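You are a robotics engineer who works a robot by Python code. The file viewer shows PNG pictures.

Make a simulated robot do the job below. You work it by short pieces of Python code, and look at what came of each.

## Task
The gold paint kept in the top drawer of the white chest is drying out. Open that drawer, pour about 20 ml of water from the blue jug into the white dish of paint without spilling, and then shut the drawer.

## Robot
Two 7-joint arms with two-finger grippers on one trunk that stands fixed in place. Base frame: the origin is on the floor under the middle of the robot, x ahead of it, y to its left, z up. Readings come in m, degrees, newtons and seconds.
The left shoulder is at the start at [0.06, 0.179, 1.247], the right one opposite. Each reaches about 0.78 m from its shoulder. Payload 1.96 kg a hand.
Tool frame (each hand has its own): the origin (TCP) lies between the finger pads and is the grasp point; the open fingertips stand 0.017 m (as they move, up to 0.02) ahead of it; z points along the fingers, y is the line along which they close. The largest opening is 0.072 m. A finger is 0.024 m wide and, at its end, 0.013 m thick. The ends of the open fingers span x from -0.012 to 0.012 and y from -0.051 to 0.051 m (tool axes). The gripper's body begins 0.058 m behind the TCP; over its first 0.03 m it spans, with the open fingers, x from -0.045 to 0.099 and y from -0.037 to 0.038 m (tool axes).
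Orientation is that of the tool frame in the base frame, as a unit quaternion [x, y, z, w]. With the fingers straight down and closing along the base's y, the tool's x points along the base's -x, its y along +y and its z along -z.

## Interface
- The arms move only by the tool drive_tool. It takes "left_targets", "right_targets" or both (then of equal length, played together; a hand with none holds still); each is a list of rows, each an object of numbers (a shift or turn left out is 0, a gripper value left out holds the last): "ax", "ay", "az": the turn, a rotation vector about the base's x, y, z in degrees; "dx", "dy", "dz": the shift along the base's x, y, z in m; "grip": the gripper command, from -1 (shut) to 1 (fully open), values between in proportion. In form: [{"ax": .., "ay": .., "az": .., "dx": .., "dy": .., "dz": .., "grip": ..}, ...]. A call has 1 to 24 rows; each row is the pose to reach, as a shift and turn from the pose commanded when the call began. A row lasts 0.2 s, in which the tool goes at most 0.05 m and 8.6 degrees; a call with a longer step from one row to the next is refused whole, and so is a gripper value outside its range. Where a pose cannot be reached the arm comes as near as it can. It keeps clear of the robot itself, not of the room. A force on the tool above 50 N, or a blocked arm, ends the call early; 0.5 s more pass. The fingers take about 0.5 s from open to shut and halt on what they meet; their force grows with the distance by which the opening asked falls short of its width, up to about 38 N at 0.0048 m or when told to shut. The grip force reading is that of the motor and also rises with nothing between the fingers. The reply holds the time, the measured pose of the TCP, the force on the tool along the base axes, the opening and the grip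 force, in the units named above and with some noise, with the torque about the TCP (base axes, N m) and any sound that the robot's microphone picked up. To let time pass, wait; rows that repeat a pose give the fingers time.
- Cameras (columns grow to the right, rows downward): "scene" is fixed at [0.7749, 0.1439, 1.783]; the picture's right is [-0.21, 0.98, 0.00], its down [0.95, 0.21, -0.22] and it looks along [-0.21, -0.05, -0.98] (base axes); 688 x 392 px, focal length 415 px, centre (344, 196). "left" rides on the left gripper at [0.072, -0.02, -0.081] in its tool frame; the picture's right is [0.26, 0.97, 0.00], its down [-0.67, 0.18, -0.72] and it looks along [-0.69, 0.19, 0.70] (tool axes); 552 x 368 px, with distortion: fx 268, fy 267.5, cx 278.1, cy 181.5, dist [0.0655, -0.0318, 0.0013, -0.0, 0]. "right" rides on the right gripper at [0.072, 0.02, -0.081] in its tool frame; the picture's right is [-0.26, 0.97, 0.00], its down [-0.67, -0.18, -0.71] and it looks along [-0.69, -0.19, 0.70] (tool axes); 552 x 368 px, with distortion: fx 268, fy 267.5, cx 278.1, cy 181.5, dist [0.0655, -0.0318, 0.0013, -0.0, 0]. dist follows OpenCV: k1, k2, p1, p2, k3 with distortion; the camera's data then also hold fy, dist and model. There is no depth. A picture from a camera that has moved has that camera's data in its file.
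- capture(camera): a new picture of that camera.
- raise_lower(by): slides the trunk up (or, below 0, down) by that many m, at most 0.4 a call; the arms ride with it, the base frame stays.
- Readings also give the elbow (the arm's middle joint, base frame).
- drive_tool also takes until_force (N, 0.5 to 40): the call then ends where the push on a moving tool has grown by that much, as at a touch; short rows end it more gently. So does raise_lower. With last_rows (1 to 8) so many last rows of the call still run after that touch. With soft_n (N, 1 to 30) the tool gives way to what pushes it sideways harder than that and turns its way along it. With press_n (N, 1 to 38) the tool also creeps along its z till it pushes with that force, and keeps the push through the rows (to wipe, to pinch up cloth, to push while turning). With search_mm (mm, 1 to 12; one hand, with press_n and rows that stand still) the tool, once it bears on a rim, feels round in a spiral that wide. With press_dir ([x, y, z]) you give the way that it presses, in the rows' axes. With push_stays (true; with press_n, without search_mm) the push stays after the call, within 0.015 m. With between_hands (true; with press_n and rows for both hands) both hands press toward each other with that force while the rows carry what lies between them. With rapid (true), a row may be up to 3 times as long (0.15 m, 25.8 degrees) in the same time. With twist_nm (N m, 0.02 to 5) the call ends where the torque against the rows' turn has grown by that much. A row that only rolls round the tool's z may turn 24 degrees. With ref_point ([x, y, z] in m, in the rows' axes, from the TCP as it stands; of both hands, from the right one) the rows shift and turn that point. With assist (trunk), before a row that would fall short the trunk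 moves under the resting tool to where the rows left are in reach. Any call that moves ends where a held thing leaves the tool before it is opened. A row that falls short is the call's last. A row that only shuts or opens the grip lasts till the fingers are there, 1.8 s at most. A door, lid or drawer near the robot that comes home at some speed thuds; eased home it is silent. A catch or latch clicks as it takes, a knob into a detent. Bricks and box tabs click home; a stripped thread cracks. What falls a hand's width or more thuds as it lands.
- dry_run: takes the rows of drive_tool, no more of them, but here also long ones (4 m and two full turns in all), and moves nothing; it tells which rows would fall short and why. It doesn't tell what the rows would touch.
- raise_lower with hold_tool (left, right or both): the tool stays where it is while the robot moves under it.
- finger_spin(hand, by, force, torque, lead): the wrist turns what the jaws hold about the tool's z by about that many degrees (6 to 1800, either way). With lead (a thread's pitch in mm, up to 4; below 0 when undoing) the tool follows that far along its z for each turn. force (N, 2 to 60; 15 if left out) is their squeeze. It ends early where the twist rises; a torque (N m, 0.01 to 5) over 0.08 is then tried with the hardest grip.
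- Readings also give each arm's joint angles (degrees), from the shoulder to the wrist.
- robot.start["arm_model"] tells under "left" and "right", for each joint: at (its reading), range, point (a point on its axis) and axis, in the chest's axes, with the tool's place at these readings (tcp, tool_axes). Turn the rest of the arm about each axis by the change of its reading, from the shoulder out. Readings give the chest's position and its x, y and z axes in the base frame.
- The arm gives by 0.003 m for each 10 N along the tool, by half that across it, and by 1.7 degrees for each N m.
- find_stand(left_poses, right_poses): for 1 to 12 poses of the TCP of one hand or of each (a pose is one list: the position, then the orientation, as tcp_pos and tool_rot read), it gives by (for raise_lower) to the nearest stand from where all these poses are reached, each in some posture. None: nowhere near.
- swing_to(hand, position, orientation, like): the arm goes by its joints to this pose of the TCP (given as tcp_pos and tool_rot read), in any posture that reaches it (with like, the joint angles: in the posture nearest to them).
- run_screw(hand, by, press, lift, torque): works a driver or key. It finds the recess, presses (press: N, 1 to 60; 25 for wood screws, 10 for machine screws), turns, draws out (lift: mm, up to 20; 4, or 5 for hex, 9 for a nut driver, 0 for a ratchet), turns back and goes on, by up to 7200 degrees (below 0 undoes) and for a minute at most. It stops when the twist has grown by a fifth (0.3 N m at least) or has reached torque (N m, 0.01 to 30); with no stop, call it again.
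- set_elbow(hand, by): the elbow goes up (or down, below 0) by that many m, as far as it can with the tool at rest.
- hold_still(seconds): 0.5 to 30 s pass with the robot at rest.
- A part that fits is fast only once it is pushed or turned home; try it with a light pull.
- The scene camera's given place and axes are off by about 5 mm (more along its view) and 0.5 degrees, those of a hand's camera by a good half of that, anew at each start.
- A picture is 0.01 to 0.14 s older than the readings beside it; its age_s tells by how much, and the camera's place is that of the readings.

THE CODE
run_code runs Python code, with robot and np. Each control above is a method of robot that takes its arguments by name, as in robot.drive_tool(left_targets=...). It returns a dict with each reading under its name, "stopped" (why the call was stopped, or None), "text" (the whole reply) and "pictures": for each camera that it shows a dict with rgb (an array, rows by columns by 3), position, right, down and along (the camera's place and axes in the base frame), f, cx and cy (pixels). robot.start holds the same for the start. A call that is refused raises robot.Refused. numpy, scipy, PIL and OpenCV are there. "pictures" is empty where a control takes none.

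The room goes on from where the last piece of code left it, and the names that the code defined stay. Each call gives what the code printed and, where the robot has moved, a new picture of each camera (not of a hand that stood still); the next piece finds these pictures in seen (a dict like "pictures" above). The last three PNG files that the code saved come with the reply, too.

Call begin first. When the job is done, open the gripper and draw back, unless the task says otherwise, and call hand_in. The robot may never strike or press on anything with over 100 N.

Request:
begin()

```text
The code runs in /workdir/runs/start0.
time: 0.0
left_tcp_pos: [0.3974, 0.3615, 1.1137]
left_tool_rot: [0.0, 1.0, -0.001, 0.0]
left_ft_force: [-0.6, 0.0, -0.9]
left_torque: [0.01, 0.03, -0.02]
left_width: 0.072
left_finger_force: 0.0
left_joint angles: [27.5, 20.6, -1.3, 111.9, 0.7, 47.5, -29.2]
left_elbow: [0.1742, 0.2363, 1.4855]
right_tcp_pos: [0.3995, -0.0373, 1.1665]
right_tool_rot: [0.0, 1.0, 0.001, 0.002]
right_ft_force: [0.4, 0.5, -0.1]
right_torque: [-0.04, 0.0, 0.01]
right_width: 0.0721
right_finger_force: 0.0
right_joint angles: [-22.3, 11.7, 0.3, 113.0, 0.0, 55.0, 22.6]
right_elbow: [0.1418, -0.1437, 1.5063]
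trunk travel left (down, up): [-0.792, 0.198]
chest position: [0.0018, 0.0019, 1.2474]
chest axes: [[1.0, -0.0002, -0.0015], [0.0002, 1.0, -0.0008], [0.0015, 0.0008, 1.0]]
at 0 s; pictures: scene, right, left
```

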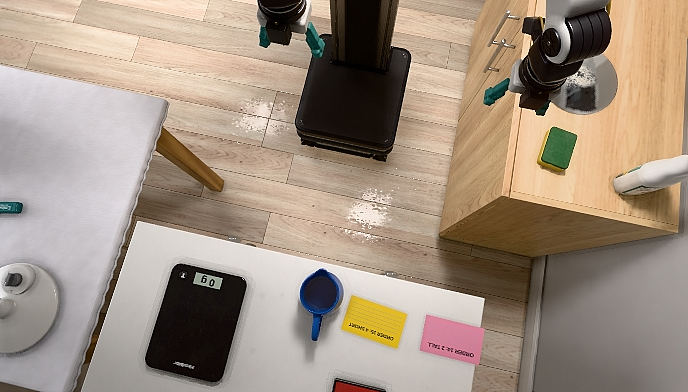

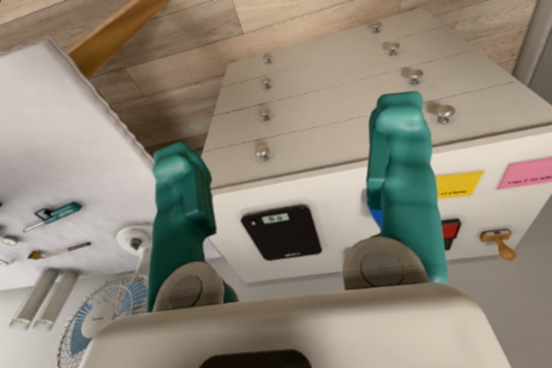

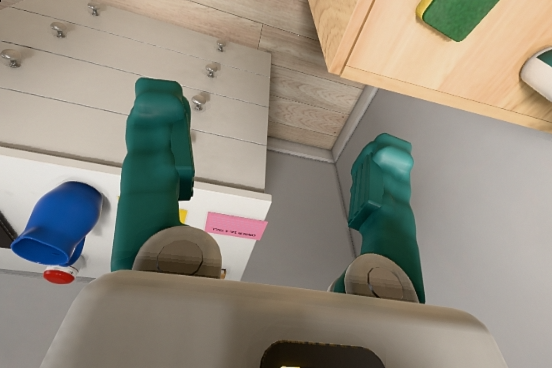

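```python
import numpy as np, cv2, json
from PIL import Image
from scipy.spatial.transform import Rotation as R
print(robot.start.keys())
for k,v in robot.start['pictures'].items():
    print(k,{a:(b if a!='rgb' else b.shape) for a,b in v.items()})
print(robot.start['arm_model'])
def save(pic,name,scale=2,crop=None):
    im=pic['rgb'] if isinstance(pic,dict) else pic
    if crop: im=im[crop[1]:crop[3],crop[0]:crop[2]]
    im=cv2.resize(np.ascontiguousarray(im),None,fx=scale,fy=scale,interpolation=cv2.INTER_CUBIC)
    Image.fromarray(im).save(name)
P0=robot.start['pictures']
save(P0['scene'],'a.png',2.2);save(P0['right'],'b.png',2.5);save(P0['left'],'c.png',2.5)
```

```text
dict_keys(['stopped', 'text', 'time', 'left_tcp_pos', 'left_tool_rot', 'left_ft_force', 'left_torque', 'left_width', 'left_finger_force', 'left_joint angles', 'left_elbow', 'right_tcp_pos', 'right_tool_rot', 'right_ft_force', 'right_torque', 'right_width', 'right_finger_force', 'right_joint angles', 'right_elbow', 'trunk travel left (down, up)', 'chest position', 'chest axes', 'pictures', 'arm_model'])
scene {'position': array([0.7749, 0.1439, 1.783 ]), 'right': array([-0.2135,  0.9769,  0.    ]), 'down': array([ 0.954 ,  0.2085, -0.2155]), 'along': array([-0.2105, -0.046 , -0.9765]), 'f': 415.0, 'cx': 344.0, 'cy': 196.0, 'age_s': 0.046, 'rgb': (392, 688, 3)}
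right {'position': array([ 0.3288, -0.0168,  1.247 ]), 'right': array([0.2627, 0.9648, 0.0024]), 'down': array([ 0.6718, -0.1847,  0.7173]), 'along': array([ 0.6925, -0.1869, -0.6967]), 'f': 268.0, 'cx': 278.1, 'cy': 181.5, 'fy': 267.5, 'dist': array([ 0.0655, -0.0318,  0.0013, -0.    ,  0.    ]), 'model': 'radial', 'age_s': 0.05, 'rgb': (368, 552, 3)}
left {'position': array([0.3255, 0.3436, 1.194 ]), 'right': array([-0.2617,  0.9652, -0.0031]), 'down': array([0.6746, 0.1852, 0.7146]), 'along': array([ 0.6902,  0.1849, -0.6996]), 'f': 268.0, 'cx': 278.1, 'cy': 181.5, 'fy': 267.5, 'dist': array([ 0.0655, -0.0318,  0.0013, -0.    ,  0.    ]), 'model': 'radial', 'age_s': 0.043, 'rgb': (368, 552, 3)}
{'left': {'at': [27.48, 20.62, -1.3, 111.88, 0.71, 47.46, -29.21], 'range': [[-129.0, 129.0], [-18.0, 155.0], [-147.0, 147.0], [2.0, 147.0], [-164.0, 164.0], [-115.0, 55.0], [-172.0, 172.0]], 'point': [[0.0583, 0.1776, -0.0994], [0.0581, 0.1775, 0.0006], [0.0833, 0.1906, 0.0765], [0.1704, 0.2368, 0.2413], [0.2556, 0.2838, 0.1993], [0.3929, 0.3603, 0.0558], [0.3931, 0.3603, -0.0142]], 'axis': [[-0.0015, -0.0008, 1.0], [-0.4615, 0.8871, 0.0], [-0.311, -0.1618, -0.9365], [-0.4802, 0.8771, 0.008], [-0.6452, -0.3594, 0.6742], [-0.4876, 0.8731, -0.0012], [-0.0029, -0.0002, 1.0]], 'slides': [False, False, False, False, False, False, False], 'tcp': [0.3935, 0.3604, -0.1322], 'tool_axes': [[-1.0, 0.0005, -0.0029], [0.0005, 1.0, 0.0002], [0.0029, 0.0002, -1.0]]}, 'right': {'at': [-22.35, 11.73, 0.25, 113.01, -0.02, 54.98, 22.61], 'range': [[-129.0, 129.0], [-18.0, 155.0], [-147.0, 147.0], [2.0, 147.0], [-164.0, 164.0], [-115.0, 55.0], [-172.0, 172.0]], 'point': [[0.0583, -0.1795, -0.0997], [0.0581, -0.1796, 0.0003], [0.0732, -0.1734, 0.0796], [0.1397, -0.146, 0.2578], [0.2339, -0.1067, 0.2292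], [0.3956, -0.0393, 0.1082], [0.396, -0.039, 0.0382]], 'axis': [[0.0015, 0.0008, -1.0], [-0.3802, 0.9249, 0.0002], [0.1865, 0.0765, 0.9795], [-0.3843, 0.9232, 0.0011], [0.7593, 0.3167, -0.5684], [-0.3844, 0.9231, 0.0008], [0.0059, 0.0033, -1.0]], 'slides': [False, False, False, False, False, False, False], 'tcp': [0.3967, -0.0387, -0.0798], 'tool_axes': [[-1.0, 0.0, -0.0059], [-0.0001, 1.0, 0.0033], [0.0059, 0.0033, -1.0]]}}
at 0 s; pictures: a.png, b.png, c.png
```

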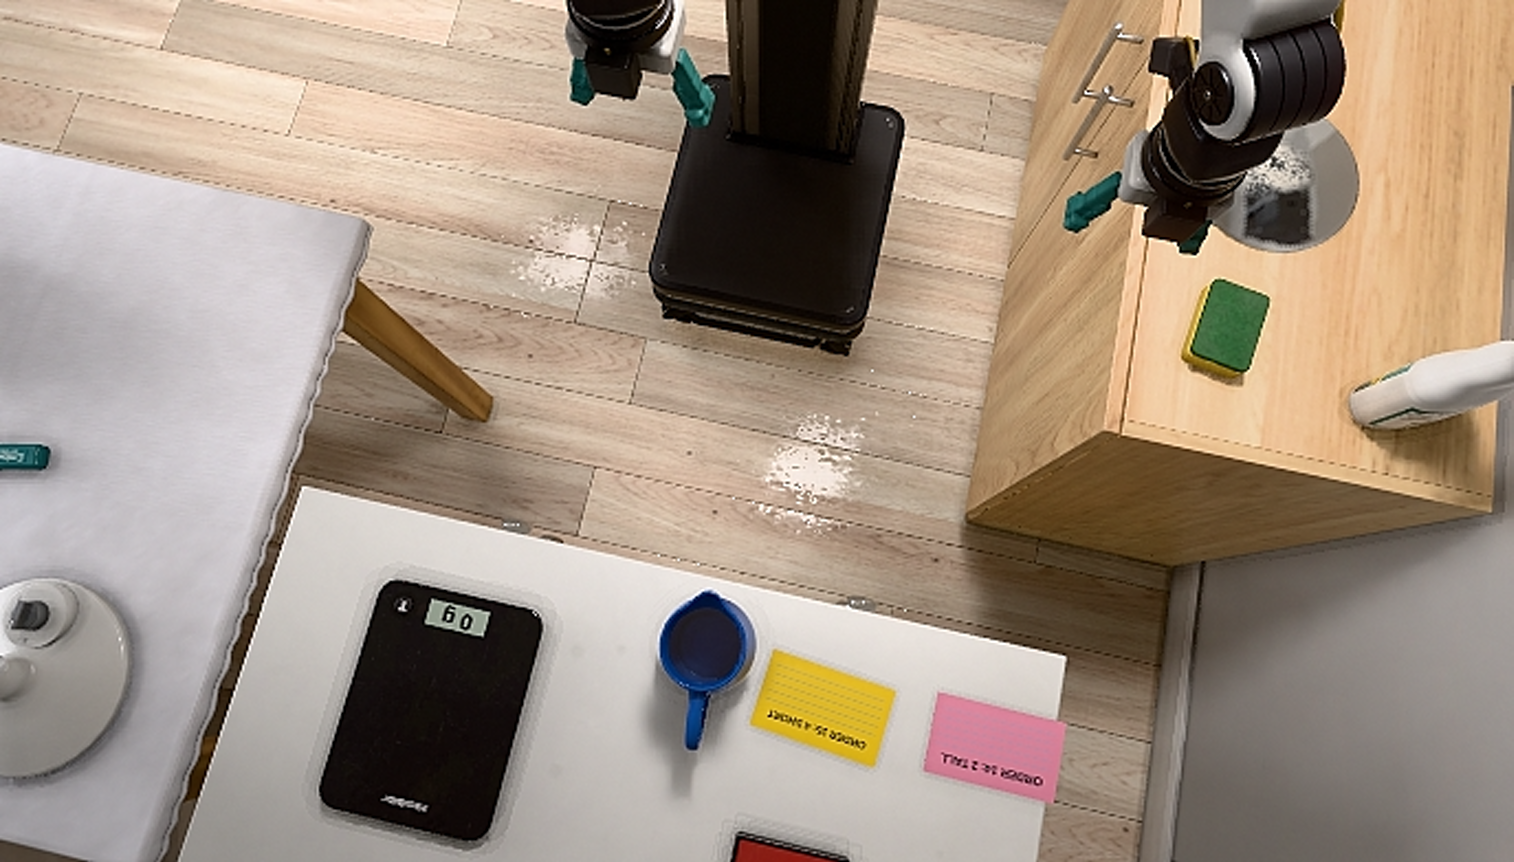

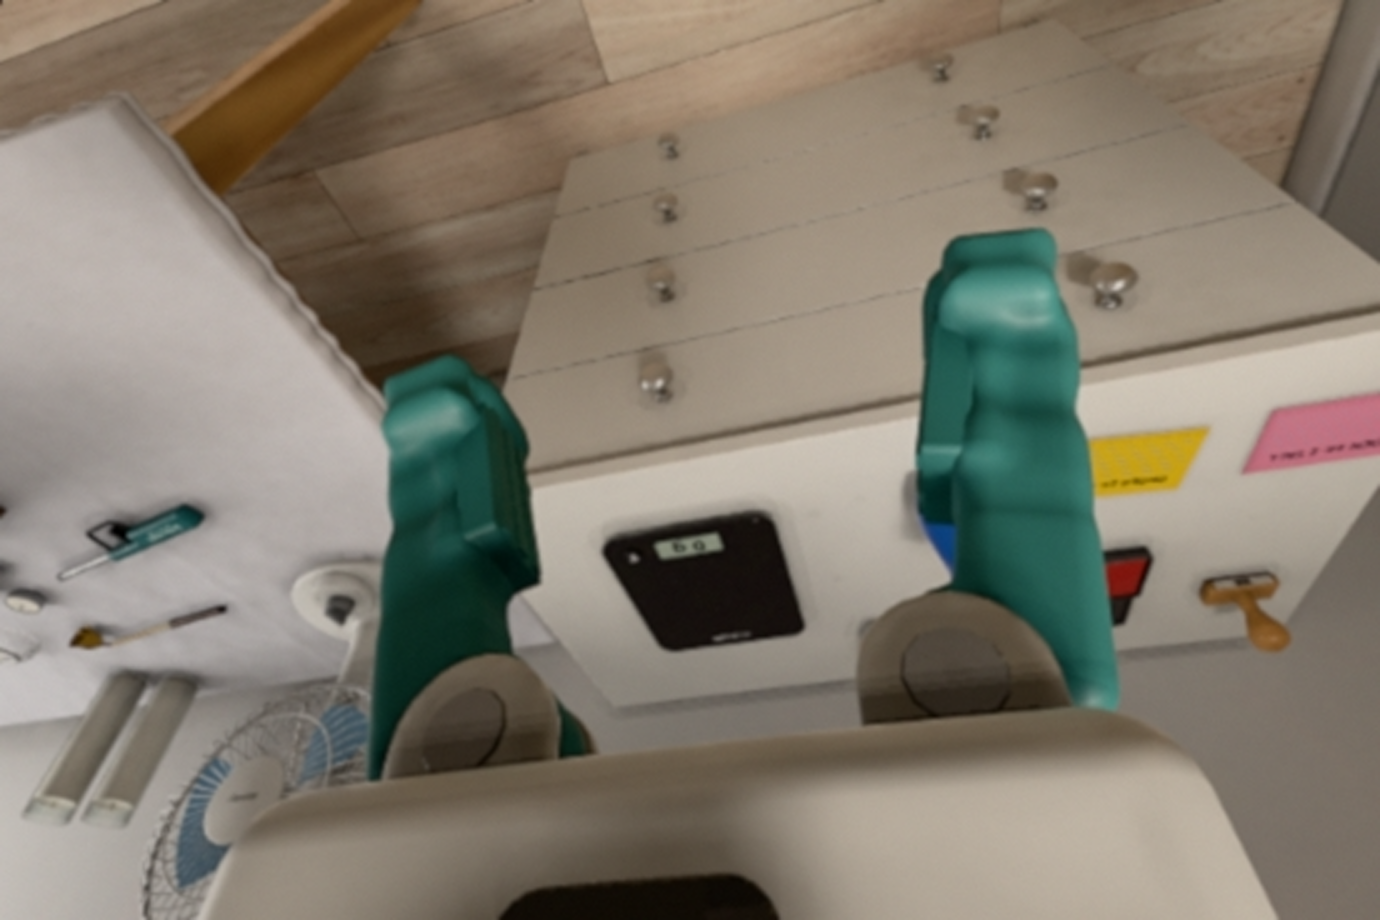

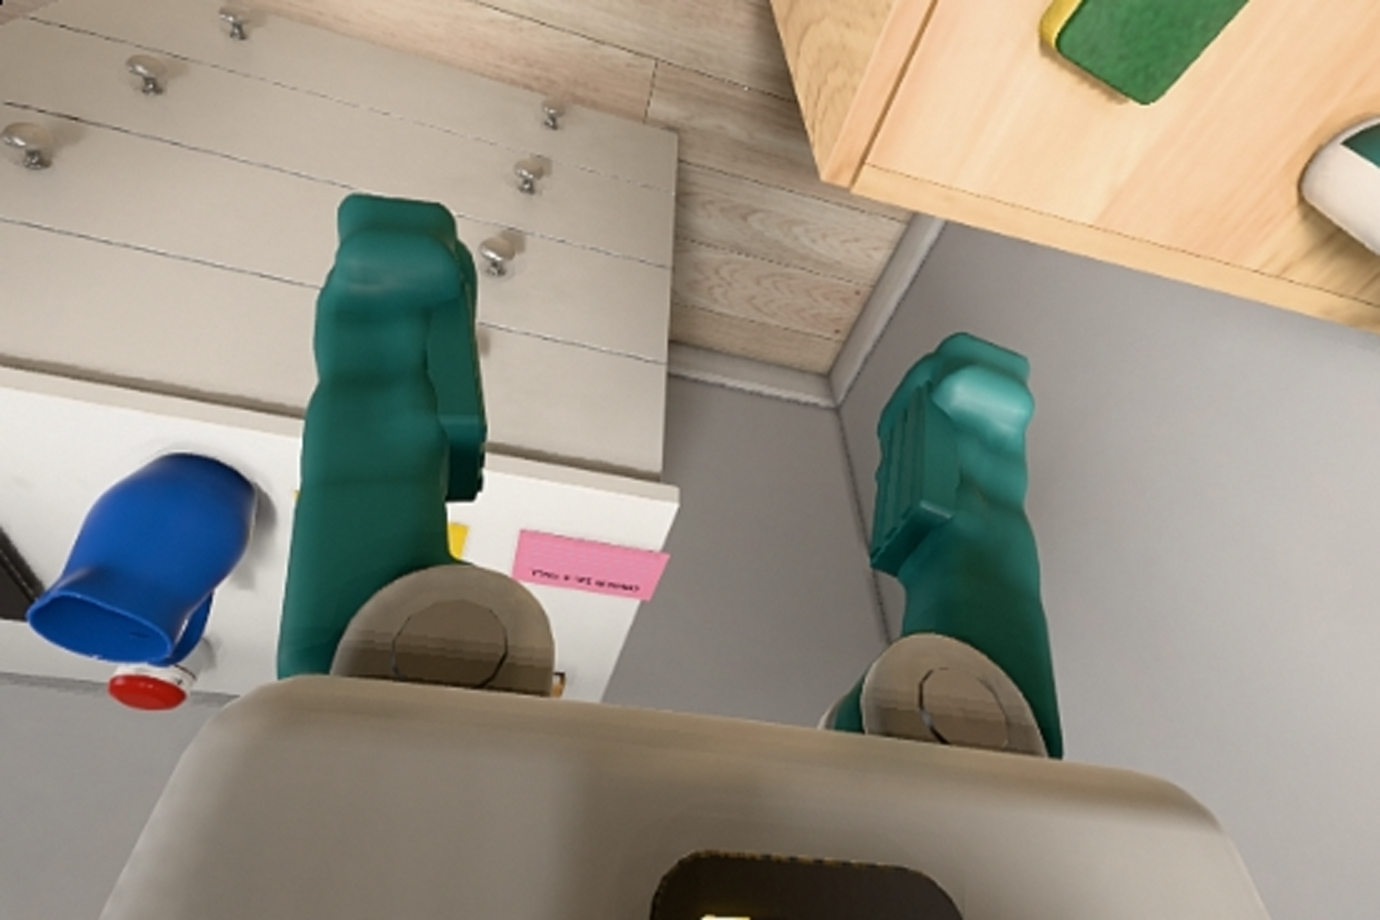

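```python
def K(p): return np.array([[p['f'],0,p['cx']],[0,p.get('fy',p['f']),p['cy']],[0,0,1.]])
def D(p): return np.array(p.get('dist',np.zeros(5)),float)
def ray(p,u,v):
    xy=cv2.undistortPoints(np.array([[[u,v]]],float),K(p),D(p))[0,0]
    d=xy[0]*np.array(p['right'])+xy[1]*np.array(p['down'])+np.array(p['along'])
    return np.array(p['position']),d/np.linalg.norm(d)
def proj(p,X):
    X=np.atleast_2d(np.array(X,float))-np.array(p['position'])
    M=np.array([p['right'],p['down'],p['along']])
    C=X@M.T
    uv,_=cv2.projectPoints(C.reshape(-1,1,3),np.zeros(3),np.zeros(3),K(p),D(p))
    return uv.reshape(-1,2)
def tri(*obs):
    A=np.zeros((3,3));b=np.zeros(3)
    for p,u,v in obs:
        o,d=ray(p,u,v);M=np.eye(3)-np.outer(d,d);A+=M;b+=M@o
    X=np.linalg.solve(A,b)
    return X,[np.round(proj(p,X)[0]-[u,v],1) for p,u,v in obs]
def onz(p,u,v,z):
    o,d=ray(p,u,v);return o+d*(z-o[2])/d[2]
def onx(p,u,v,x):
    o,d=ray(p,u,v);return o+d*(x-o[0])/d[0]
np.set_printoptions(precision=4,suppress=True)
S,Rr,L=P0['scene'],P0['right'],P0['left']
def s(u,v,k): return ((u+.5)/k-.5,(v+.5)/k-.5)
print('top left corner',tri((S,*s(1066,657,2.2)),(L,*s(679,505,2.5))))
print('knob top L',tri((S,*s(861,603,2.2)),(Rr,*s(1114,277,2.5))))
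print('knob top R',tri((S,*s(516,526,2.2)),(Rr,*s(655,377,2.5))))
print('knob2 L',tri((L,*s(497,250,2.5)),(Rr,*s(1039,184,2.5))))
print('knob2 R',tri((L,*s(25,138,2.5)),(Rr,*s(662,281,2.5))))
print('pink',tri((S,*s(938,693,2.2)),(L,*s(521,530,2.5)),(Rr,*s(1274,409,2.5))))
print('pink2',tri((S,*s(923,770,2.2)),(L,*s(513,578,2.5)),(Rr,*s(1243,473,2.5))))
print('spout',tri((S,*s(709,591,2.2)),(L,*s(62,590,2.5))))
print('scale disp',tri((S,*s(457,618,2.2)),(Rr,*s(689,546,2.5))))
print('cab corner',tri((S,*s(1119,432,2.2)),(L,*s(850,188,2.5))))
```

```text
top left corner (array([0.7316, 0.4436, 0.8453]), [array([-2.7, -0.7]), array([2.5, 1.2])])
knob top L (array([0.7193, 0.2472, 0.7373]), [array([-1.6,  0.4]), array([ 2.1, -1. ])])
knob top R (array([ 0.7167, -0.157 ,  0.7402]), [array([-2.1, -0.5]), array([ 2.1, -0.8])])
knob2 L (array([0.7109, 0.238 , 0.5712]), [array([-0.1,  0.8]), array([-0.2, -0.9])])
knob2 R (array([ 0.7084, -0.1589,  0.5794]), [array([0.1, 1.2]), array([-0.3, -0.9])])
pink (array([0.7926, 0.3235, 0.8494]), [array([-2.9, -0.8]), array([2.3, 1.1]), array([ 0.8, -0.3])])
pink2 (array([0.8669, 0.3219, 0.8492]), [array([-2.9, -0.7]), array([1.8, 1.3]), array([ 0.8, -0.8])])
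spout (array([0.7454, 0.0892, 0.9748]), [array([-2.5, -2.4]), array([5.7, 1.5])])
scale disp (array([ 0.8236, -0.1529,  0.8667]), [array([-2.2, -0.5]), array([ 1.9, -0.8])])
cab corner (array([0.4758, 0.4849, 0.7911]), [array([-2.2, -0.3]), array([3.1, 1.3])])
at 0 s; pictures: none, as the robot has not moved
```

```python
for i in range(3):
    r=robot.hold_still(seconds=5)
    print(r['left_ft_force'],r['right_ft_force'],r['left_torque'],r['right_torque'])
print(r['text'])
print(r.keys())
save(S,'a.png',8,(270,250,370,360))
save(L,'b.png',7,(0,160,130,300))
```

```text
[0.6, 0.2, -0.1] [0.0, 0.3, 0.6] [0.02, -0.04, 0.0] [0.0, -0.01, -0.01]
[-0.1, 0.1, 0.5] [-0.3, -0.1, 0.4] [0.0, -0.03, 0.0] [0.02, -0.01, -0.02]
[0.7, 0.1, -0.3] [-0.4, 0.1, -0.6] [0.03, -0.01, 0.03] [0.02, -0.02, -0.02]
time: 15.0
left_tcp_pos: [0.3977, 0.3613, 1.1136]
left_tool_rot: [0.0, 1.0, -0.001, 0.0]
left_ft_force: [0.7, 0.1, -0.3]
left_mean force: [0.03, -0.13, 0.18]
left_torque: [0.03, -0.01, 0.03]
left_width: 0.072
left_finger_force: 0.1
left_joint angles: [27.5, 20.7, -1.3, 111.8, 0.7, 47.6, -29.2]
left_elbow: [0.1742, 0.2363, 1.4855]
right_tcp_pos: [0.4, -0.0374, 1.1667]
right_tool_rot: [0.0, 1.0, 0.0, 0.001]
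right_ft_force: [-0.4, 0.1, -0.6]
right_mean force: [0.01, 0.06, 0.01]
right_torque: [0.02, -0.02, -0.02]
right_width: 0.0721
right_finger_force: 0.1
right_joint angles: [-22.3, 11.8, 0.2, 112.9, 0.0, 55.1, 22.6]
right_elbow: [0.1438, -0.1451, 1.5054]
trunk travel left (down, up): [-0.792, 0.198]
chest position: [0.0018, 0.0019, 1.2474]
chest axes: [[1.0, 0.0, -0.0015], [0.0, 1.0, -0.0008], [0.0015, 0.0008, 1.0]]
dict_keys(['stopped', 'text', 'time', 'left_tcp_pos', 'left_tool_rot', 'left_ft_force', 'left_mean force', 'left_torque', 'left_width', 'left_finger_force', 'left_joint angles', 'left_elbow', 'right_tcp_pos', 'right_tool_rot', 'right_ft_force', 'right_mean force', 'right_torque', 'right_width', 'right_finger_force', 'right_joint angles', 'right_elbow', 'trunk travel left (down, up)', 'chest position', 'chest axes', 'pictures'])
at 15 s; pictures: scene, a.png, b.png
```

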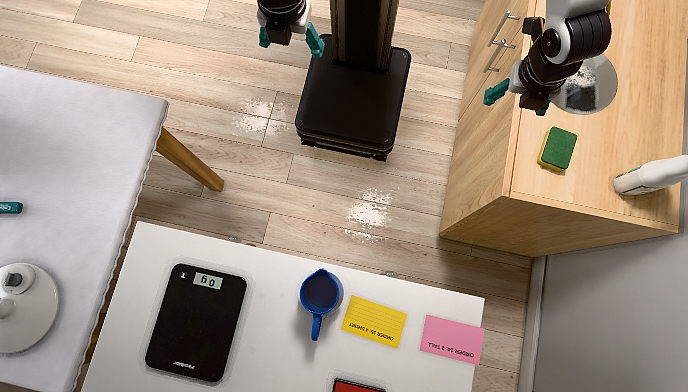

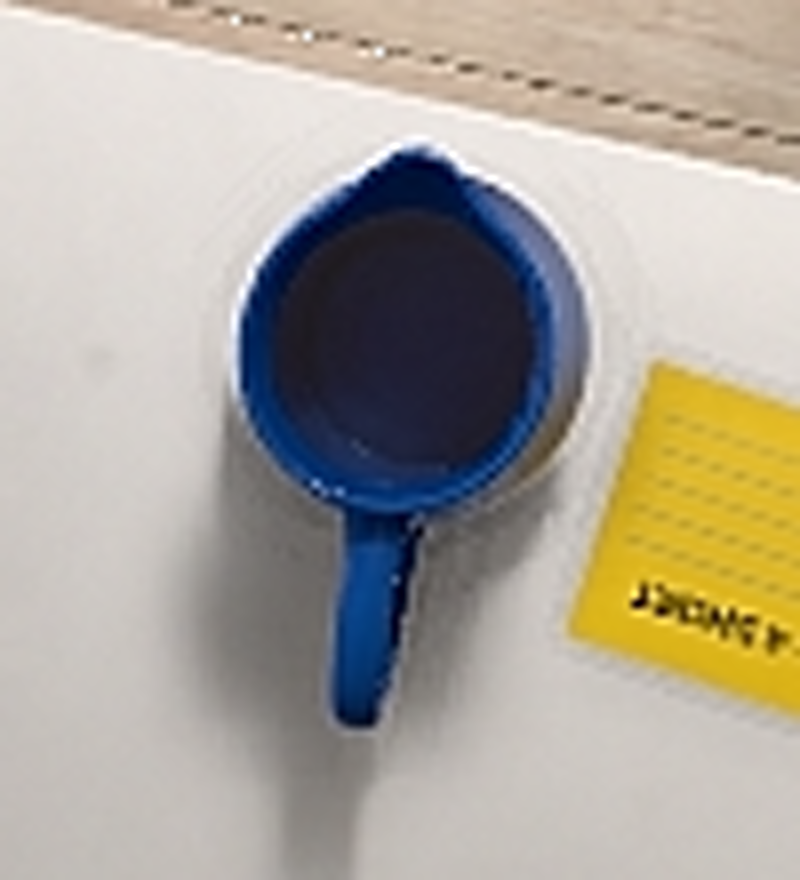

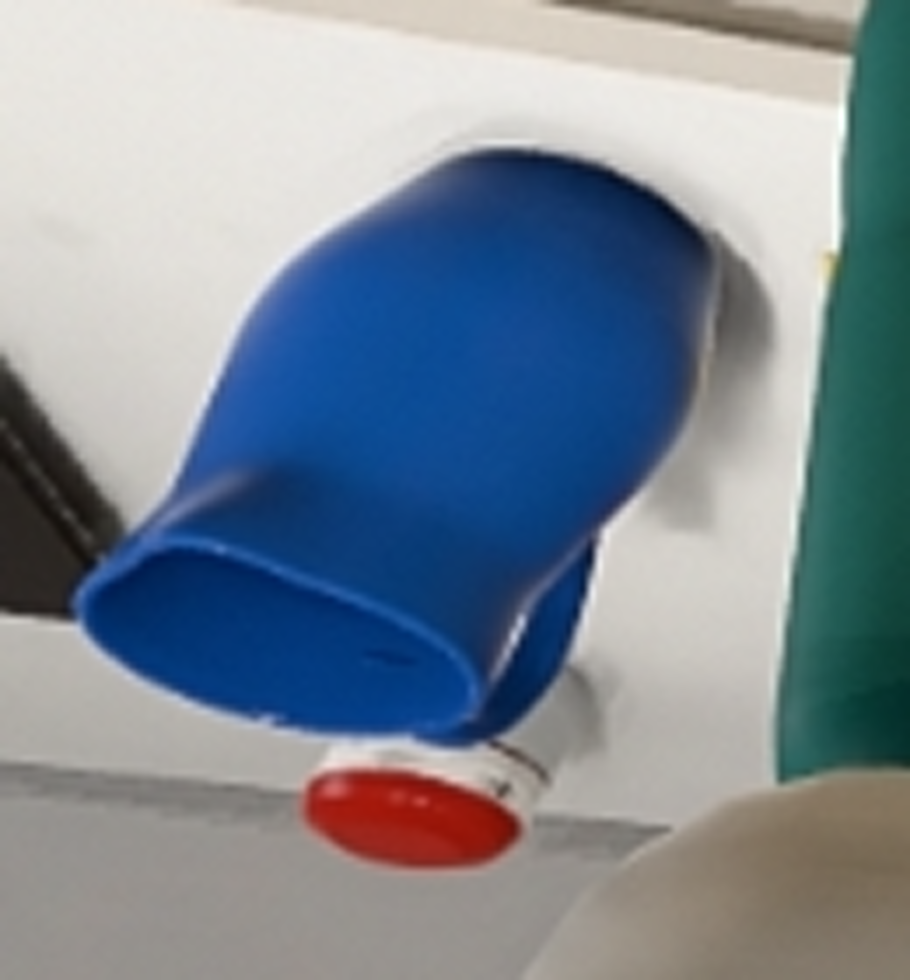

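```python
AM=robot.start['arm_model']
ST=dict(r)
def upd(r):
    ST.update({k:v for k,v in r.items() if k not in('pictures',)})
    return r
def fk(hand,q,chest=None,full=False):
    m=AM[hand];T=np.eye(4);pts=[]
    for i in range(7):
        a=np.array(m['axis'][i]);a=a/np.linalg.norm(a);p=np.array(m['point'][i])
        pts.append((T@np.r_[p,1])[:3])
        Rm=R.from_rotvec(a*np.radians(q[i]-m['at'][i])).as_matrix()
        Ti=np.eye(4);Ti[:3,:3]=Rm;Ti[:3,3]=p-Rm@p
        T=T@Ti
    c=np.array(ST['chest position'] if chest is None else chest)
    pos=(T@np.r_[m['tcp'],1])[:3]+c
    Rt=T[:3,:3]@np.array(m['tool_axes']).T
    if full: return pos,Rt,np.array(pts)+c
    return pos,Rt
from scipy.optimize import least_squares
def ik(hand,pos,Rt,q0,chest=None,w=0.0005):
    rg=np.array(AM[hand]['range']);q0=np.clip(np.array(q0,float),rg[:,0]+1.01,rg[:,1]-1.01)
    def f(q):
        p,Rq=fk(hand,q,chest)
        return np.r_[(p-pos)*100,R.from_matrix(Rq@Rt.T).as_rotvec()*20,(q-q0)*w]
    o=least_squares(f,q0,bounds=(rg[:,0]+1,rg[:,1]-1))
    e=f(o.x)
    return o.x,np.linalg.norm(e[:3])/100,np.degrees(np.linalg.norm(e[3:6])/20)
def pose(hand): return np.array(ST[hand+'_tcp_pos']),R.from_quat(ST[hand+'_tool_rot']).as_matrix()
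def axes(z,x=None,y=None):
    z=np.array(z,float);z/=np.linalg.norm(z)
    if x is not None:
        x=np.array(x,float);x=x-z*(x@z);x/=np.linalg.norm(x);y=np.cross(z,x)
    else:
        y=np.array(y,float);y=y-z*(y@z);y/=np.linalg.norm(y);x=np.cross(y,z)
    return np.c_[x,y,z]
def quat(M): return [float(a) for a in R.from_matrix(M).as_quat()]
def row(d,rv,g=None):
    o=dict(dx=float(d[0]),dy=float(d[1]),dz=float(d[2]),ax=float(rv[0]),ay=float(rv[1]),az=float(rv[2]))
    if g is not None:o['grip']=float(g)
    return o
def show(r,hand):
    print(hand,'t',r['time'],'stop',r['stopped'],'pos',r[hand+'_tcp_pos'],'rot',r[hand+'_tool_rot'],'F',r[hand+'_ft_force'],r.get(hand+'_mean force'),'T',r[hand+'_torque'],'w',r[hand+'_width'],r[hand+'_finger_force'],'q',r[hand+'_joint angles'],'el',r[hand+'_elbow'],'chest',r['chest position'][2])
    ex=[l for l in r['text'].split('\n') if not any(l.startswith(k) for k in('time','left_','right_','trunk travel','chest '))]
    if ex: print('  >>',ex)
def goto(hand,pos=None,Rt=None,step=0.03,astep=6,g=None,dry=False,quiet=False,**kw):
    p0,R0=pose(hand)
    pos=p0 if pos is None else np.array(pos,float)
    Rt=R0 if Rt is None else Rt
    d=pos-p0;rv=R.from_matrix(Rt@R0.T).as_rotvec(degrees=True)
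    n=max(1,int(np.ceil(max(np.linalg.norm(d)/step,np.linalg.norm(rv)/astep))))
    if dry:
        n=min(n,24)
        return robot.dry_run(**{hand+'_targets':[row(d*k/n,rv*k/n) for k in range(1,n+1)]})['text']
    k0=0
    while k0<n:
        m=min(24,n-k0)
        r=upd(robot.drive_tool(**{hand+'_targets':[row(d*k/n,rv*k/n,g) for k in range(1,m+1)]},**kw))
        k0+=m
        if r['stopped']:break
    if not quiet: show(r,hand)
    return r
for h in('left','right'):
    print(fk(h,ST[h+'_joint angles'],full=True))
    print(fk(h,[0]*7,full=True))
# reach tests
for h in('left','right'):
  for nm,M in(('camdown',axes([1,0,0],x=[0,0,-1])),('camup',axes([1,0,0],x=[0,0,1]))):
    for x in(0.76,0.79,0.82):
        print(h,nm,x,robot.find_stand(**{h+'_poses':[[x,0.09,0.95]+quat(M)]})['text'])
```

```text
(array([0.3951, 0.3624, 1.115 ]), array([[-1.    ,  0.0001,  0.0007],
       [ 0.0001,  1.    , -0.0009],
       [-0.0007, -0.0009, -1.    ]]), array([[0.0601, 0.1795, 1.148 ],
       [0.0599, 0.1794, 1.248 ],
       [0.0852, 0.1926, 1.3239],
       [0.1725, 0.2389, 1.4885],
       [0.2577, 0.2859, 1.4465],
       [0.3949, 0.3625, 1.303 ],
       [0.395 , 0.3624, 1.233 ]]))
(array([0.0586, 0.1788, 2.0189]), array([[ 1.    , -0.    , -0.0016],
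       [ 0.    ,  1.    , -0.0009],
       [ 0.0016,  0.0009,  1.    ]]), array([[0.0601, 0.1795, 1.148 ],
       [0.0599, 0.1794, 1.248 ],
       [0.0598, 0.1794, 1.329 ],
       [0.094 , 0.1792, 1.518 ],
       [0.0593, 0.1791, 1.6181],
       [0.059 , 0.1789, 1.8309],
       [0.0589, 0.1789, 1.9009]]))
(array([ 0.3989, -0.0373,  1.1677]), array([[-1.    ,  0.0017,  0.0046],
       [ 0.0017,  1.    ,  0.0029],
       [-0.0046,  0.0029, -1.    ]]), array([[ 0.0601, -0.1776,  1.1477],
       [ 0.0599, -0.1777,  1.2477],
       [ 0.0751, -0.1715,  1.327 ],
       [ 0.1418, -0.1441,  1.5051],
       [ 0.2361, -0.1049,  1.4766],
       [ 0.398 , -0.0378,  1.3557],
       [ 0.3983, -0.0375,  1.2857]]))
(array([ 0.0587, -0.1784,  2.0188]), array([[ 1.    ,  0.    , -0.0016],
       [ 0.0001,  1.    , -0.0009],
       [ 0.0016,  0.0009,  1.    ]]), array([[ 0.0601, -0.1776,  1.1477],
       [ 0.0599, -0.1777,  1.2477],
       [ 0.0598, -0.1777,  1.3287],
       [ 0.094 , -0.178 ,  1.5178],
       [ 0.0594, -0.178 ,  1.6179],
       [ 0.059 , -0.1782,  1.8308],
       [ 0.0589, -0.1782,  1.9008]]))
left camdown 0.76 by: -0.3
left camdown 0.79 by: -0.3
left camdown 0.82 by: None
left camup 0.76 by: -0.3
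left camup 0.79 by: -0.3
left camup 0.82 by: None
right camdown 0.76 by: None
right camdown 0.79 by: None
right camdown 0.82 by: None
right camup 0.76 by: None
right camup 0.79 by: None
right camup 0.82 by: None
at 15 s; pictures: scene
```

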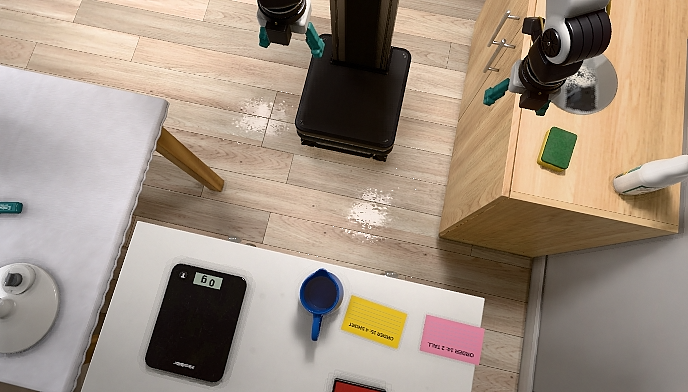

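```python
r=upd(robot.raise_lower(by=-0.12));show(r,'left')
def lookpose(hand,cam,target,roll_up=False):
    # tool pose so that the camera is at cam and looks at target
    sg=-1 if hand=='left' else 1
    cp=np.array([0.072,0.02*sg,-0.081])
    al=np.array([-0.69,-0.19*sg,0.70]);al/=np.linalg.norm(al)
    rt=np.array([-0.26*sg,0.97,0]);rt-=al*(rt@al);rt/=np.linalg.norm(rt);dn=np.cross(al,rt)
    a=np.array(target,float)-cam;a/=np.linalg.norm(a)
    d=np.array([0,0,-1. if roll_up else 1.]);d=d-a*(d@a);d/=np.linalg.norm(d);rr=np.cross(d,a)
    M=np.c_[rr,d,a]@np.c_[rt,dn,al].T
    return np.array(cam)-M@cp,M
for cam in([0.50,0.27,0.97],[0.52,0.12,0.97],[0.58,0.33,0.97]):
    p,M=lookpose('left',np.array(cam),[0.79,0.09,0.99])
    print(p,M[:,2],ik('left',p,M,ST['left_joint angles']))
    print(goto('left',p,M,dry=True))
```

```text
left t 17.0 stop None pos [0.3974, 0.362, 0.9933] rot [0.0, 1.0, -0.001, 0.0] F [0.2, -1.0, 0.0] None T [0.0, -0.01, 0.03] w 0.072 0.1 q [27.6, 20.6, -1.2, 111.7, 0.7, 47.7, -29.1] el [0.1714, 0.2392, 1.3665] chest 1.1259
[0.5937 0.212  0.9708] [ 0.6268 -0.3931 -0.6728] (array([ 55.9164,  56.4348,  54.3648,  99.5487, -10.8285,  11.2641,
       -66.3289]), np.float64(3.593964466932189e-07), np.float64(0.00037277598041083004))
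every row is in reach
[0.6295 0.108  0.9724] [ 0.7449 -0.0862 -0.6616] (array([ -5.0733,  40.4088,   2.5375,  98.6305,  10.2497,  -7.6381,
       -26.1187]), np.float64(3.418132121077372e-07), np.float64(0.00023307160705381673))
every row is in reach
[0.6527 0.2472 0.9712] [ 0.4864 -0.5611 -0.6697] (array([ 41.1819,  66.2364,  41.2399,  63.9904,  13.1722,  42.8888,
       -99.308 ]), np.float64(5.664327854721675e-07), np.float64(0.00032193845981430915))
every row is in reach
at 17 s; pictures: scene, right, left
```

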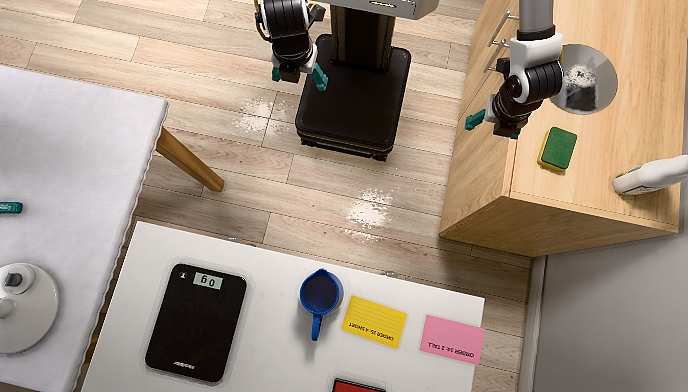

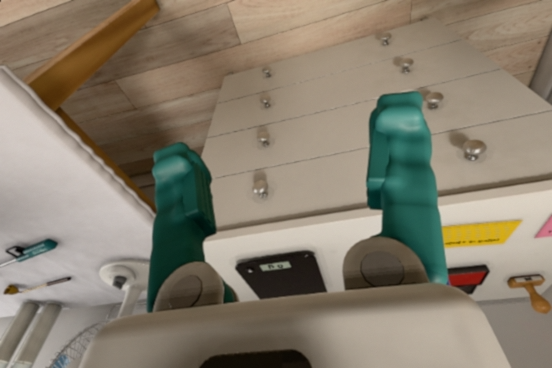

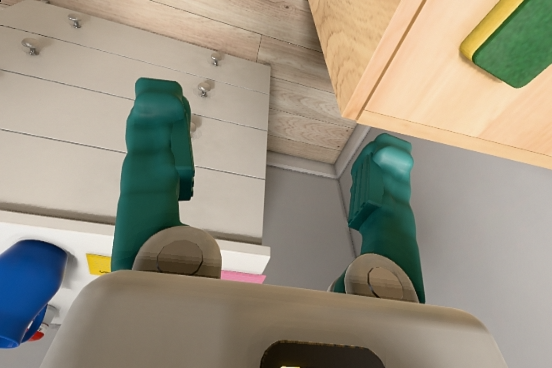

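```python
print('table corner',tri((S,*s(371,222,2.2)),(Rr,*s(122,95,2.5))))
goto('right',[0.42,-0.2,1.05])
V=[]
for cam in([0.58,0.33,0.97],[0.55,0.22,0.97],[0.57,0.10,0.95]):
    p,M=lookpose('left',np.array(cam),[0.79,0.09,0.945])
    goto('left',p,M)
    robot.hold_still(seconds=0.5)
    c=robot.capture(camera='left');V.append(c['pictures']['left'])
    save(V[-1],'abc'[len(V)-1]+'.png',2.5)
```

```text
table corner (array([ 0.3893, -0.433 ,  0.7385]), [array([-1.5, -1.5]), array([3.8, 0.1])])
right t 18.8 stop None pos [0.4194, -0.1995, 1.049] rot [0.0, 1.0, 0.001, 0.001] F [0.8, -0.5, -0.3] None T [0.01, -0.04, -0.01] w 0.0721 0.0 q [-5.7, 10.0, -9.9, 114.8, 2.3, 55.2, -5.4] el [0.1421, -0.1763, 1.3878] chest 1.1259
  >> ["right joints allow a turn about the tool's z of: [180.0, -170.0]"]
left t 21.9 stop None pos [0.6527, 0.2479, 0.9571] rot [0.499, 0.797, -0.101, 0.326] F [0.0, 0.1, -0.3] None T [-0.02, -0.02, 0.04] w 0.072 0.1 q [34.5, 64.0, 32.8, 61.4, 12.0, 45.1, -94.1] el [0.2796, 0.3084, 1.2197] chest 1.1264
  >> ["left joints allow a turn about the tool's z of: [100.0, -280.0]"]
left t 24.2 stop None pos [0.6429, 0.1663, 0.9532] rot [0.351, 0.874, -0.04, 0.334] F [0.0, -0.1, 0.0] None T [0.0, -0.01, 0.0] w 0.072 0.0 q [23.7, 50.7, 25.8, 84.8, 16.9, 16.9, -70.9] el [0.2739, 0.2578, 1.2726] chest 1.1264
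  >> ["left joints allow a turn about the tool's z of: [160.0, -280.0]"]
left t 27.0 stop None pos [0.6806, 0.0973, 0.9434] rot [0.143, 0.919, 0.041, 0.364] F [0.1, -1.0, 0.2] None T [0.02, -0.03, 0.01] w 0.072 0.1 q [-18.2, 54.2, -14.1, 77.8, 28.7, 6.9, -30.7] el [0.2919, 0.1124, 1.2573] chest 1.1274
  >> ["left joints allow a turn about the tool's z of: [220.0, -230.0]"]
at 28 s; pictures: scene, right, left, a.png, b.png, c.png
```

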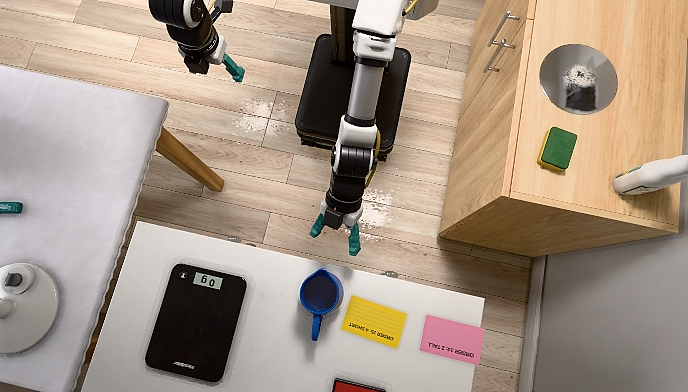

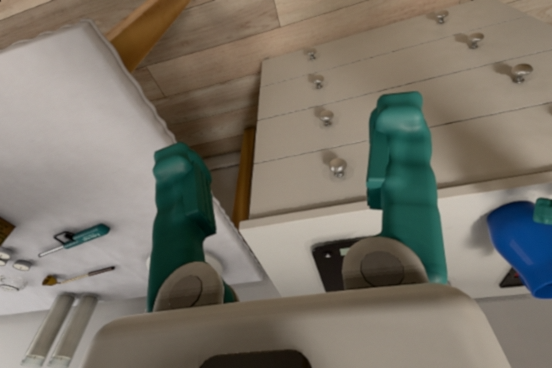

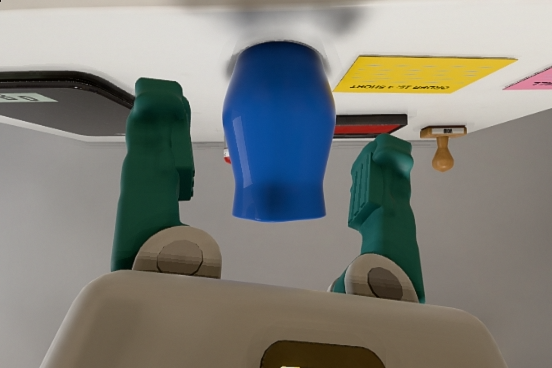

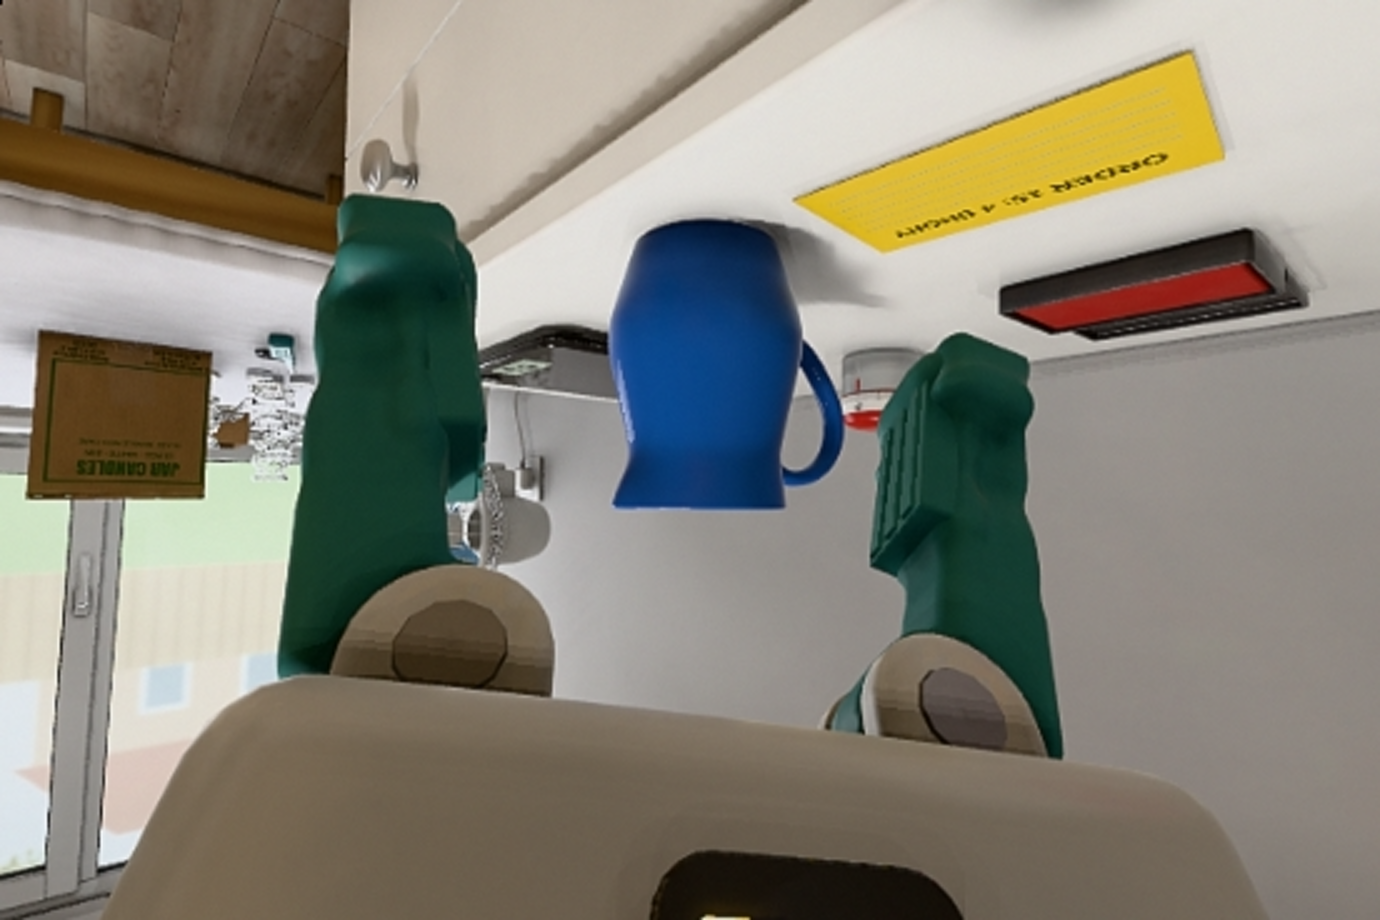

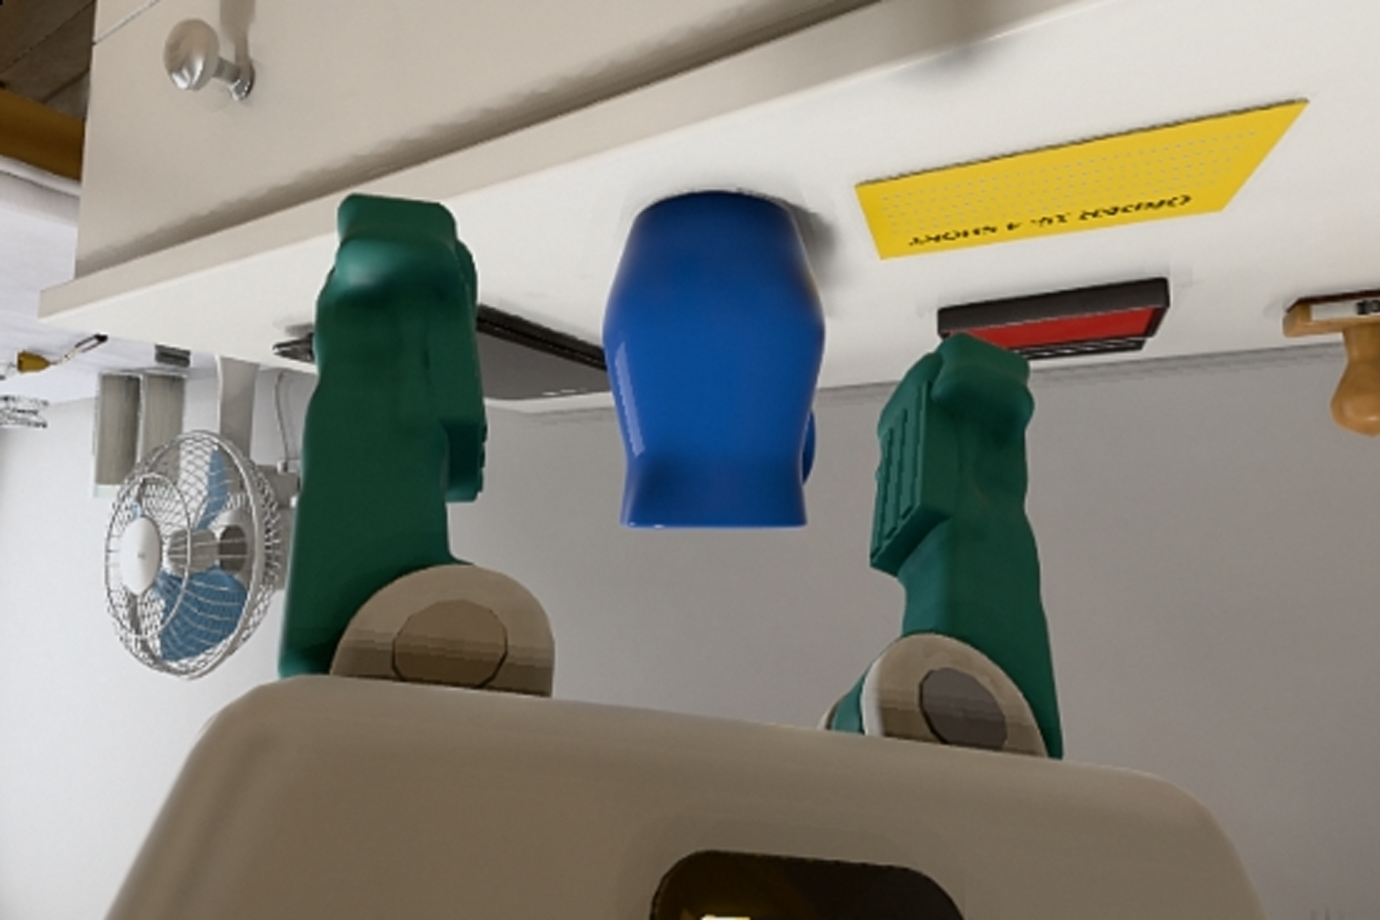

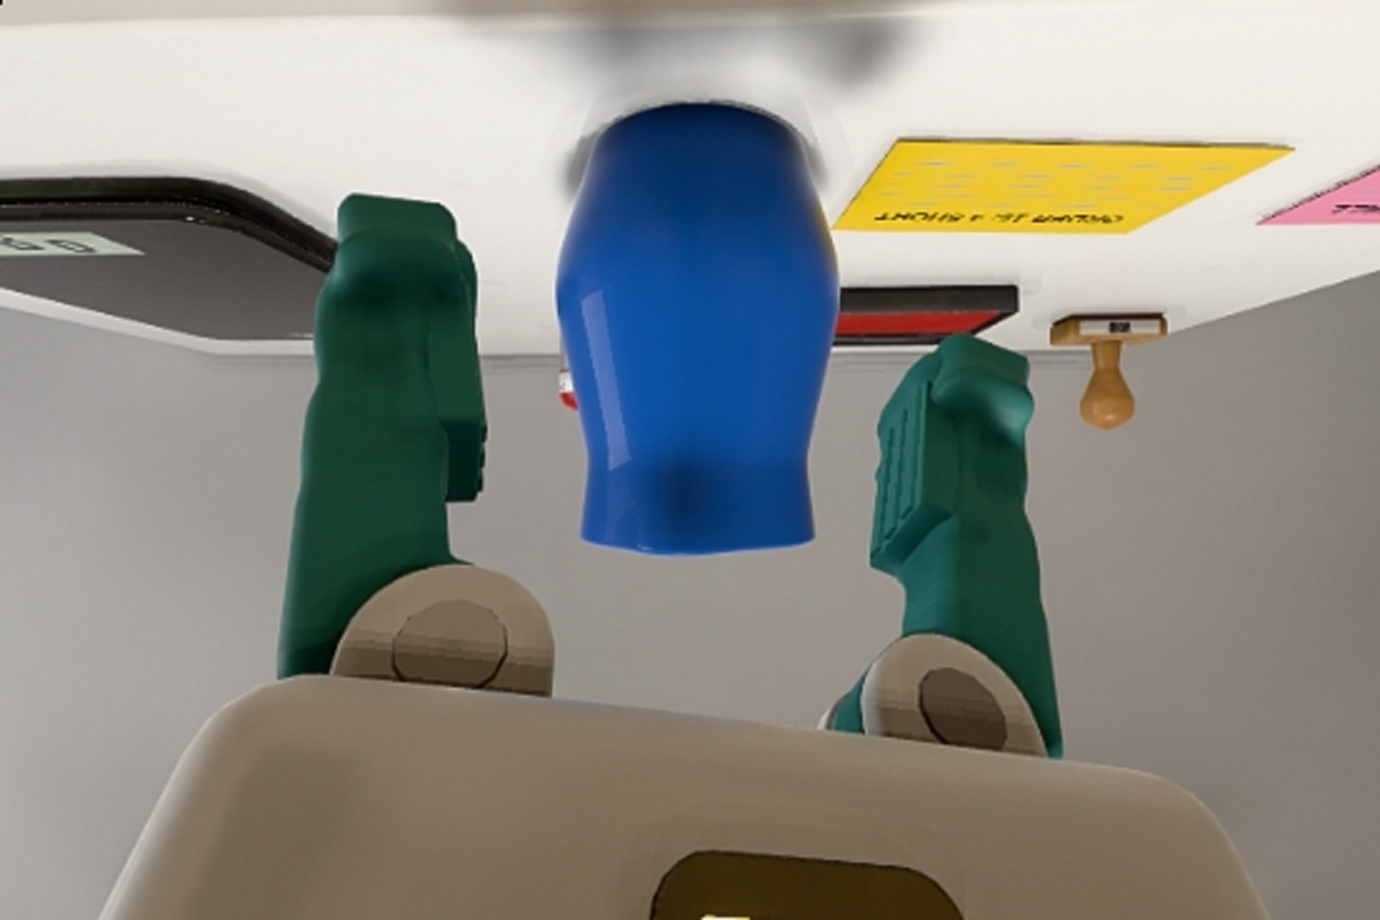

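```python
def bluemask(p):
    im=p['rgb'].astype(float)
    return im[...,2]-im[...,0]
def edges(p,rows,c0,thr=None):
    B=bluemask(p);G=p['rgb'].astype(float)[...,0]
    out=[]
    for v in rows:
        b=B[v];
        e=[]
        for sg in(-1,1):
            u=c0
            while b[u]>12:u+=sg
            # refine on the red channel gradient
            seg=np.arange(u-4,u+5);g=np.abs(np.gradient(G[v])[seg]);k=g.argmax()
            k=np.clip(k,1,7);w=g[k-1:k+2];e.append((seg[k-1:k+2]*w).sum()/w.sum())
        out.append((v,e[0],e[1]))
    return np.array(out)
E=[edges(V[0],range(100,202,2),280),edges(V[1],range(95,208,2),284),edges(V[2],range(62,214,2),279)]
# axis from bisectors
def bis(p,e):
    az=[]
    for v,a,b in e:
        o,d1=ray(p,a,v);o,d2=ray(p,b,v)
        az.append((np.arctan2(d1[1],d1[0])+np.arctan2(d2[1],d2[0]))/2)
    return o,np.array(az)
A=[];b=[]
for p,e,rg in zip(V,E,[(100,132),(100,160),(70,200)]):
    o,az=bis(p,e[(e[:,0]>=rg[0])&(e[:,0]<=rg[1])]);a=np.median(az);print(o,np.degrees(a),np.degrees(az.std()))
    n=np.array([-np.sin(a),np.cos(a)]);A.append(n);b.append(n@o[:2])
C=np.linalg.lstsq(np.array(A),np.array(b),rcond=None)[0];print(C,np.array(A)@C-b)
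def prof(p,e,C):
    out=[]
    for v,a,b in e:
        rr=[]
        for u in(a,b):
            o,d=ray(p,u,v);t=((C-o[:2])@d[:2])/(d[:2]@d[:2]);X=o+t*d
            rr+= [X[2],np.linalg.norm(X[:2]-C)]
        out.append(rr)
    return np.array(out)
pr=prof(V[2],E[2],C)
print(np.c_[(pr[:,0]+pr[:,2])/2,pr[:,1]+pr[:,3]][::2])
pr=prof(V[1],E[1],C)
print(np.c_[(pr[:,0]+pr[:,2])/2,pr[:,1]+pr[:,3]][::4])
for nm,ob in dict(y1=[(795,201),(856,184),(899,139)],y2=[(885,252),(881,258),(833,229)],y3=[(1225,158),(1222,210),(1130,233)],y4=[(1193,50),(1310,99),(1296,148)]).items():
    print(nm,tri(*[(V[i],*s(*ob[i],2.5)) for i in range(3)]))
save(V[0],'a.png',8,(235,80,350,210))
```

```text
[0.5831 0.3297 0.9709] -48.128093528417814 0.047229830957406696
[0.5467 0.2193 0.9676] -27.132842686543924 0.07199244483075376
[0.5711 0.1013 0.9508] -2.462423296520162 0.07755364402765268
[0.7965 0.0915] [-0.0001  0.0002 -0.0001]
[[0.847  0.0696]
 [0.8504 0.0714]
 [0.8538 0.0731]
 [0.8572 0.076 ]
 [0.8607 0.0792]
 [0.8641 0.0812]
 [0.8675 0.083 ]
 [0.871  0.0854]
 [0.8744 0.0874]
 [0.8777 0.0893]
 [0.8811 0.0912]
 [0.8844 0.0917]
 [0.8877 0.0928]
 [0.8909 0.0924]
 [0.8942 0.0937]
 [0.8974 0.0935]
 [0.9005 0.091 ]
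 [0.9037 0.09  ]
 [0.9069 0.0884]
 [0.9101 0.0884]
 [0.9133 0.086 ]
 [0.9165 0.0848]
 [0.9198 0.0835]
 [0.923  0.0822]
 [0.9262 0.0804]
 [0.9295 0.0781]
 [0.9327 0.0773]
 [0.936  0.0762]
 [0.9392 0.0746]
 [0.9425 0.0736]
 [0.9458 0.0724]
 [0.9491 0.0723]
 [0.9524 0.0724]
 [0.9556 0.0736]
 [0.9589 0.0739]
 [0.9621 0.0751]
 [0.9654 0.0754]
 [0.9686 0.0765]]
[[0.8519 0.0722]
 [0.8608 0.0774]
 [0.8697 0.0827]
 [0.8785 0.0886]
 [0.8872 0.0922]
 [0.8957 0.0926]
 [0.904  0.0908]
 [0.9122 0.0849]
 [0.9205 0.083 ]
 [0.9288 0.0815]
 [0.9371 0.0798]
 [0.9454 0.0775]
 [0.9536 0.0749]
 [0.9618 0.0746]
 [0.97   0.0765]]
y1 (array([0.7873, 0.1559, 0.8461]), [array([-0.4, -1.2]), array([0.3, 0.4]), array([-0.4,  1.2])])
y2 (array([0.8643, 0.1474, 0.8459]), [array([-0.3, -0.4]), array([0.5, 0. ]), array([-0.4,  0.4])])
y3 (array([0.8746, 0.2758, 0.8478]), [array([-0.4, -0.5]), array([ 0.6, -0.1]), array([-0.4,  0.6])])
y4 (array([0.7997, 0.2842, 0.8468]), [array([-0.1, -1. ]), array([-0. ,  0.4]), array([-0.2,  0.5])])
at 28 s; pictures: a.png
```

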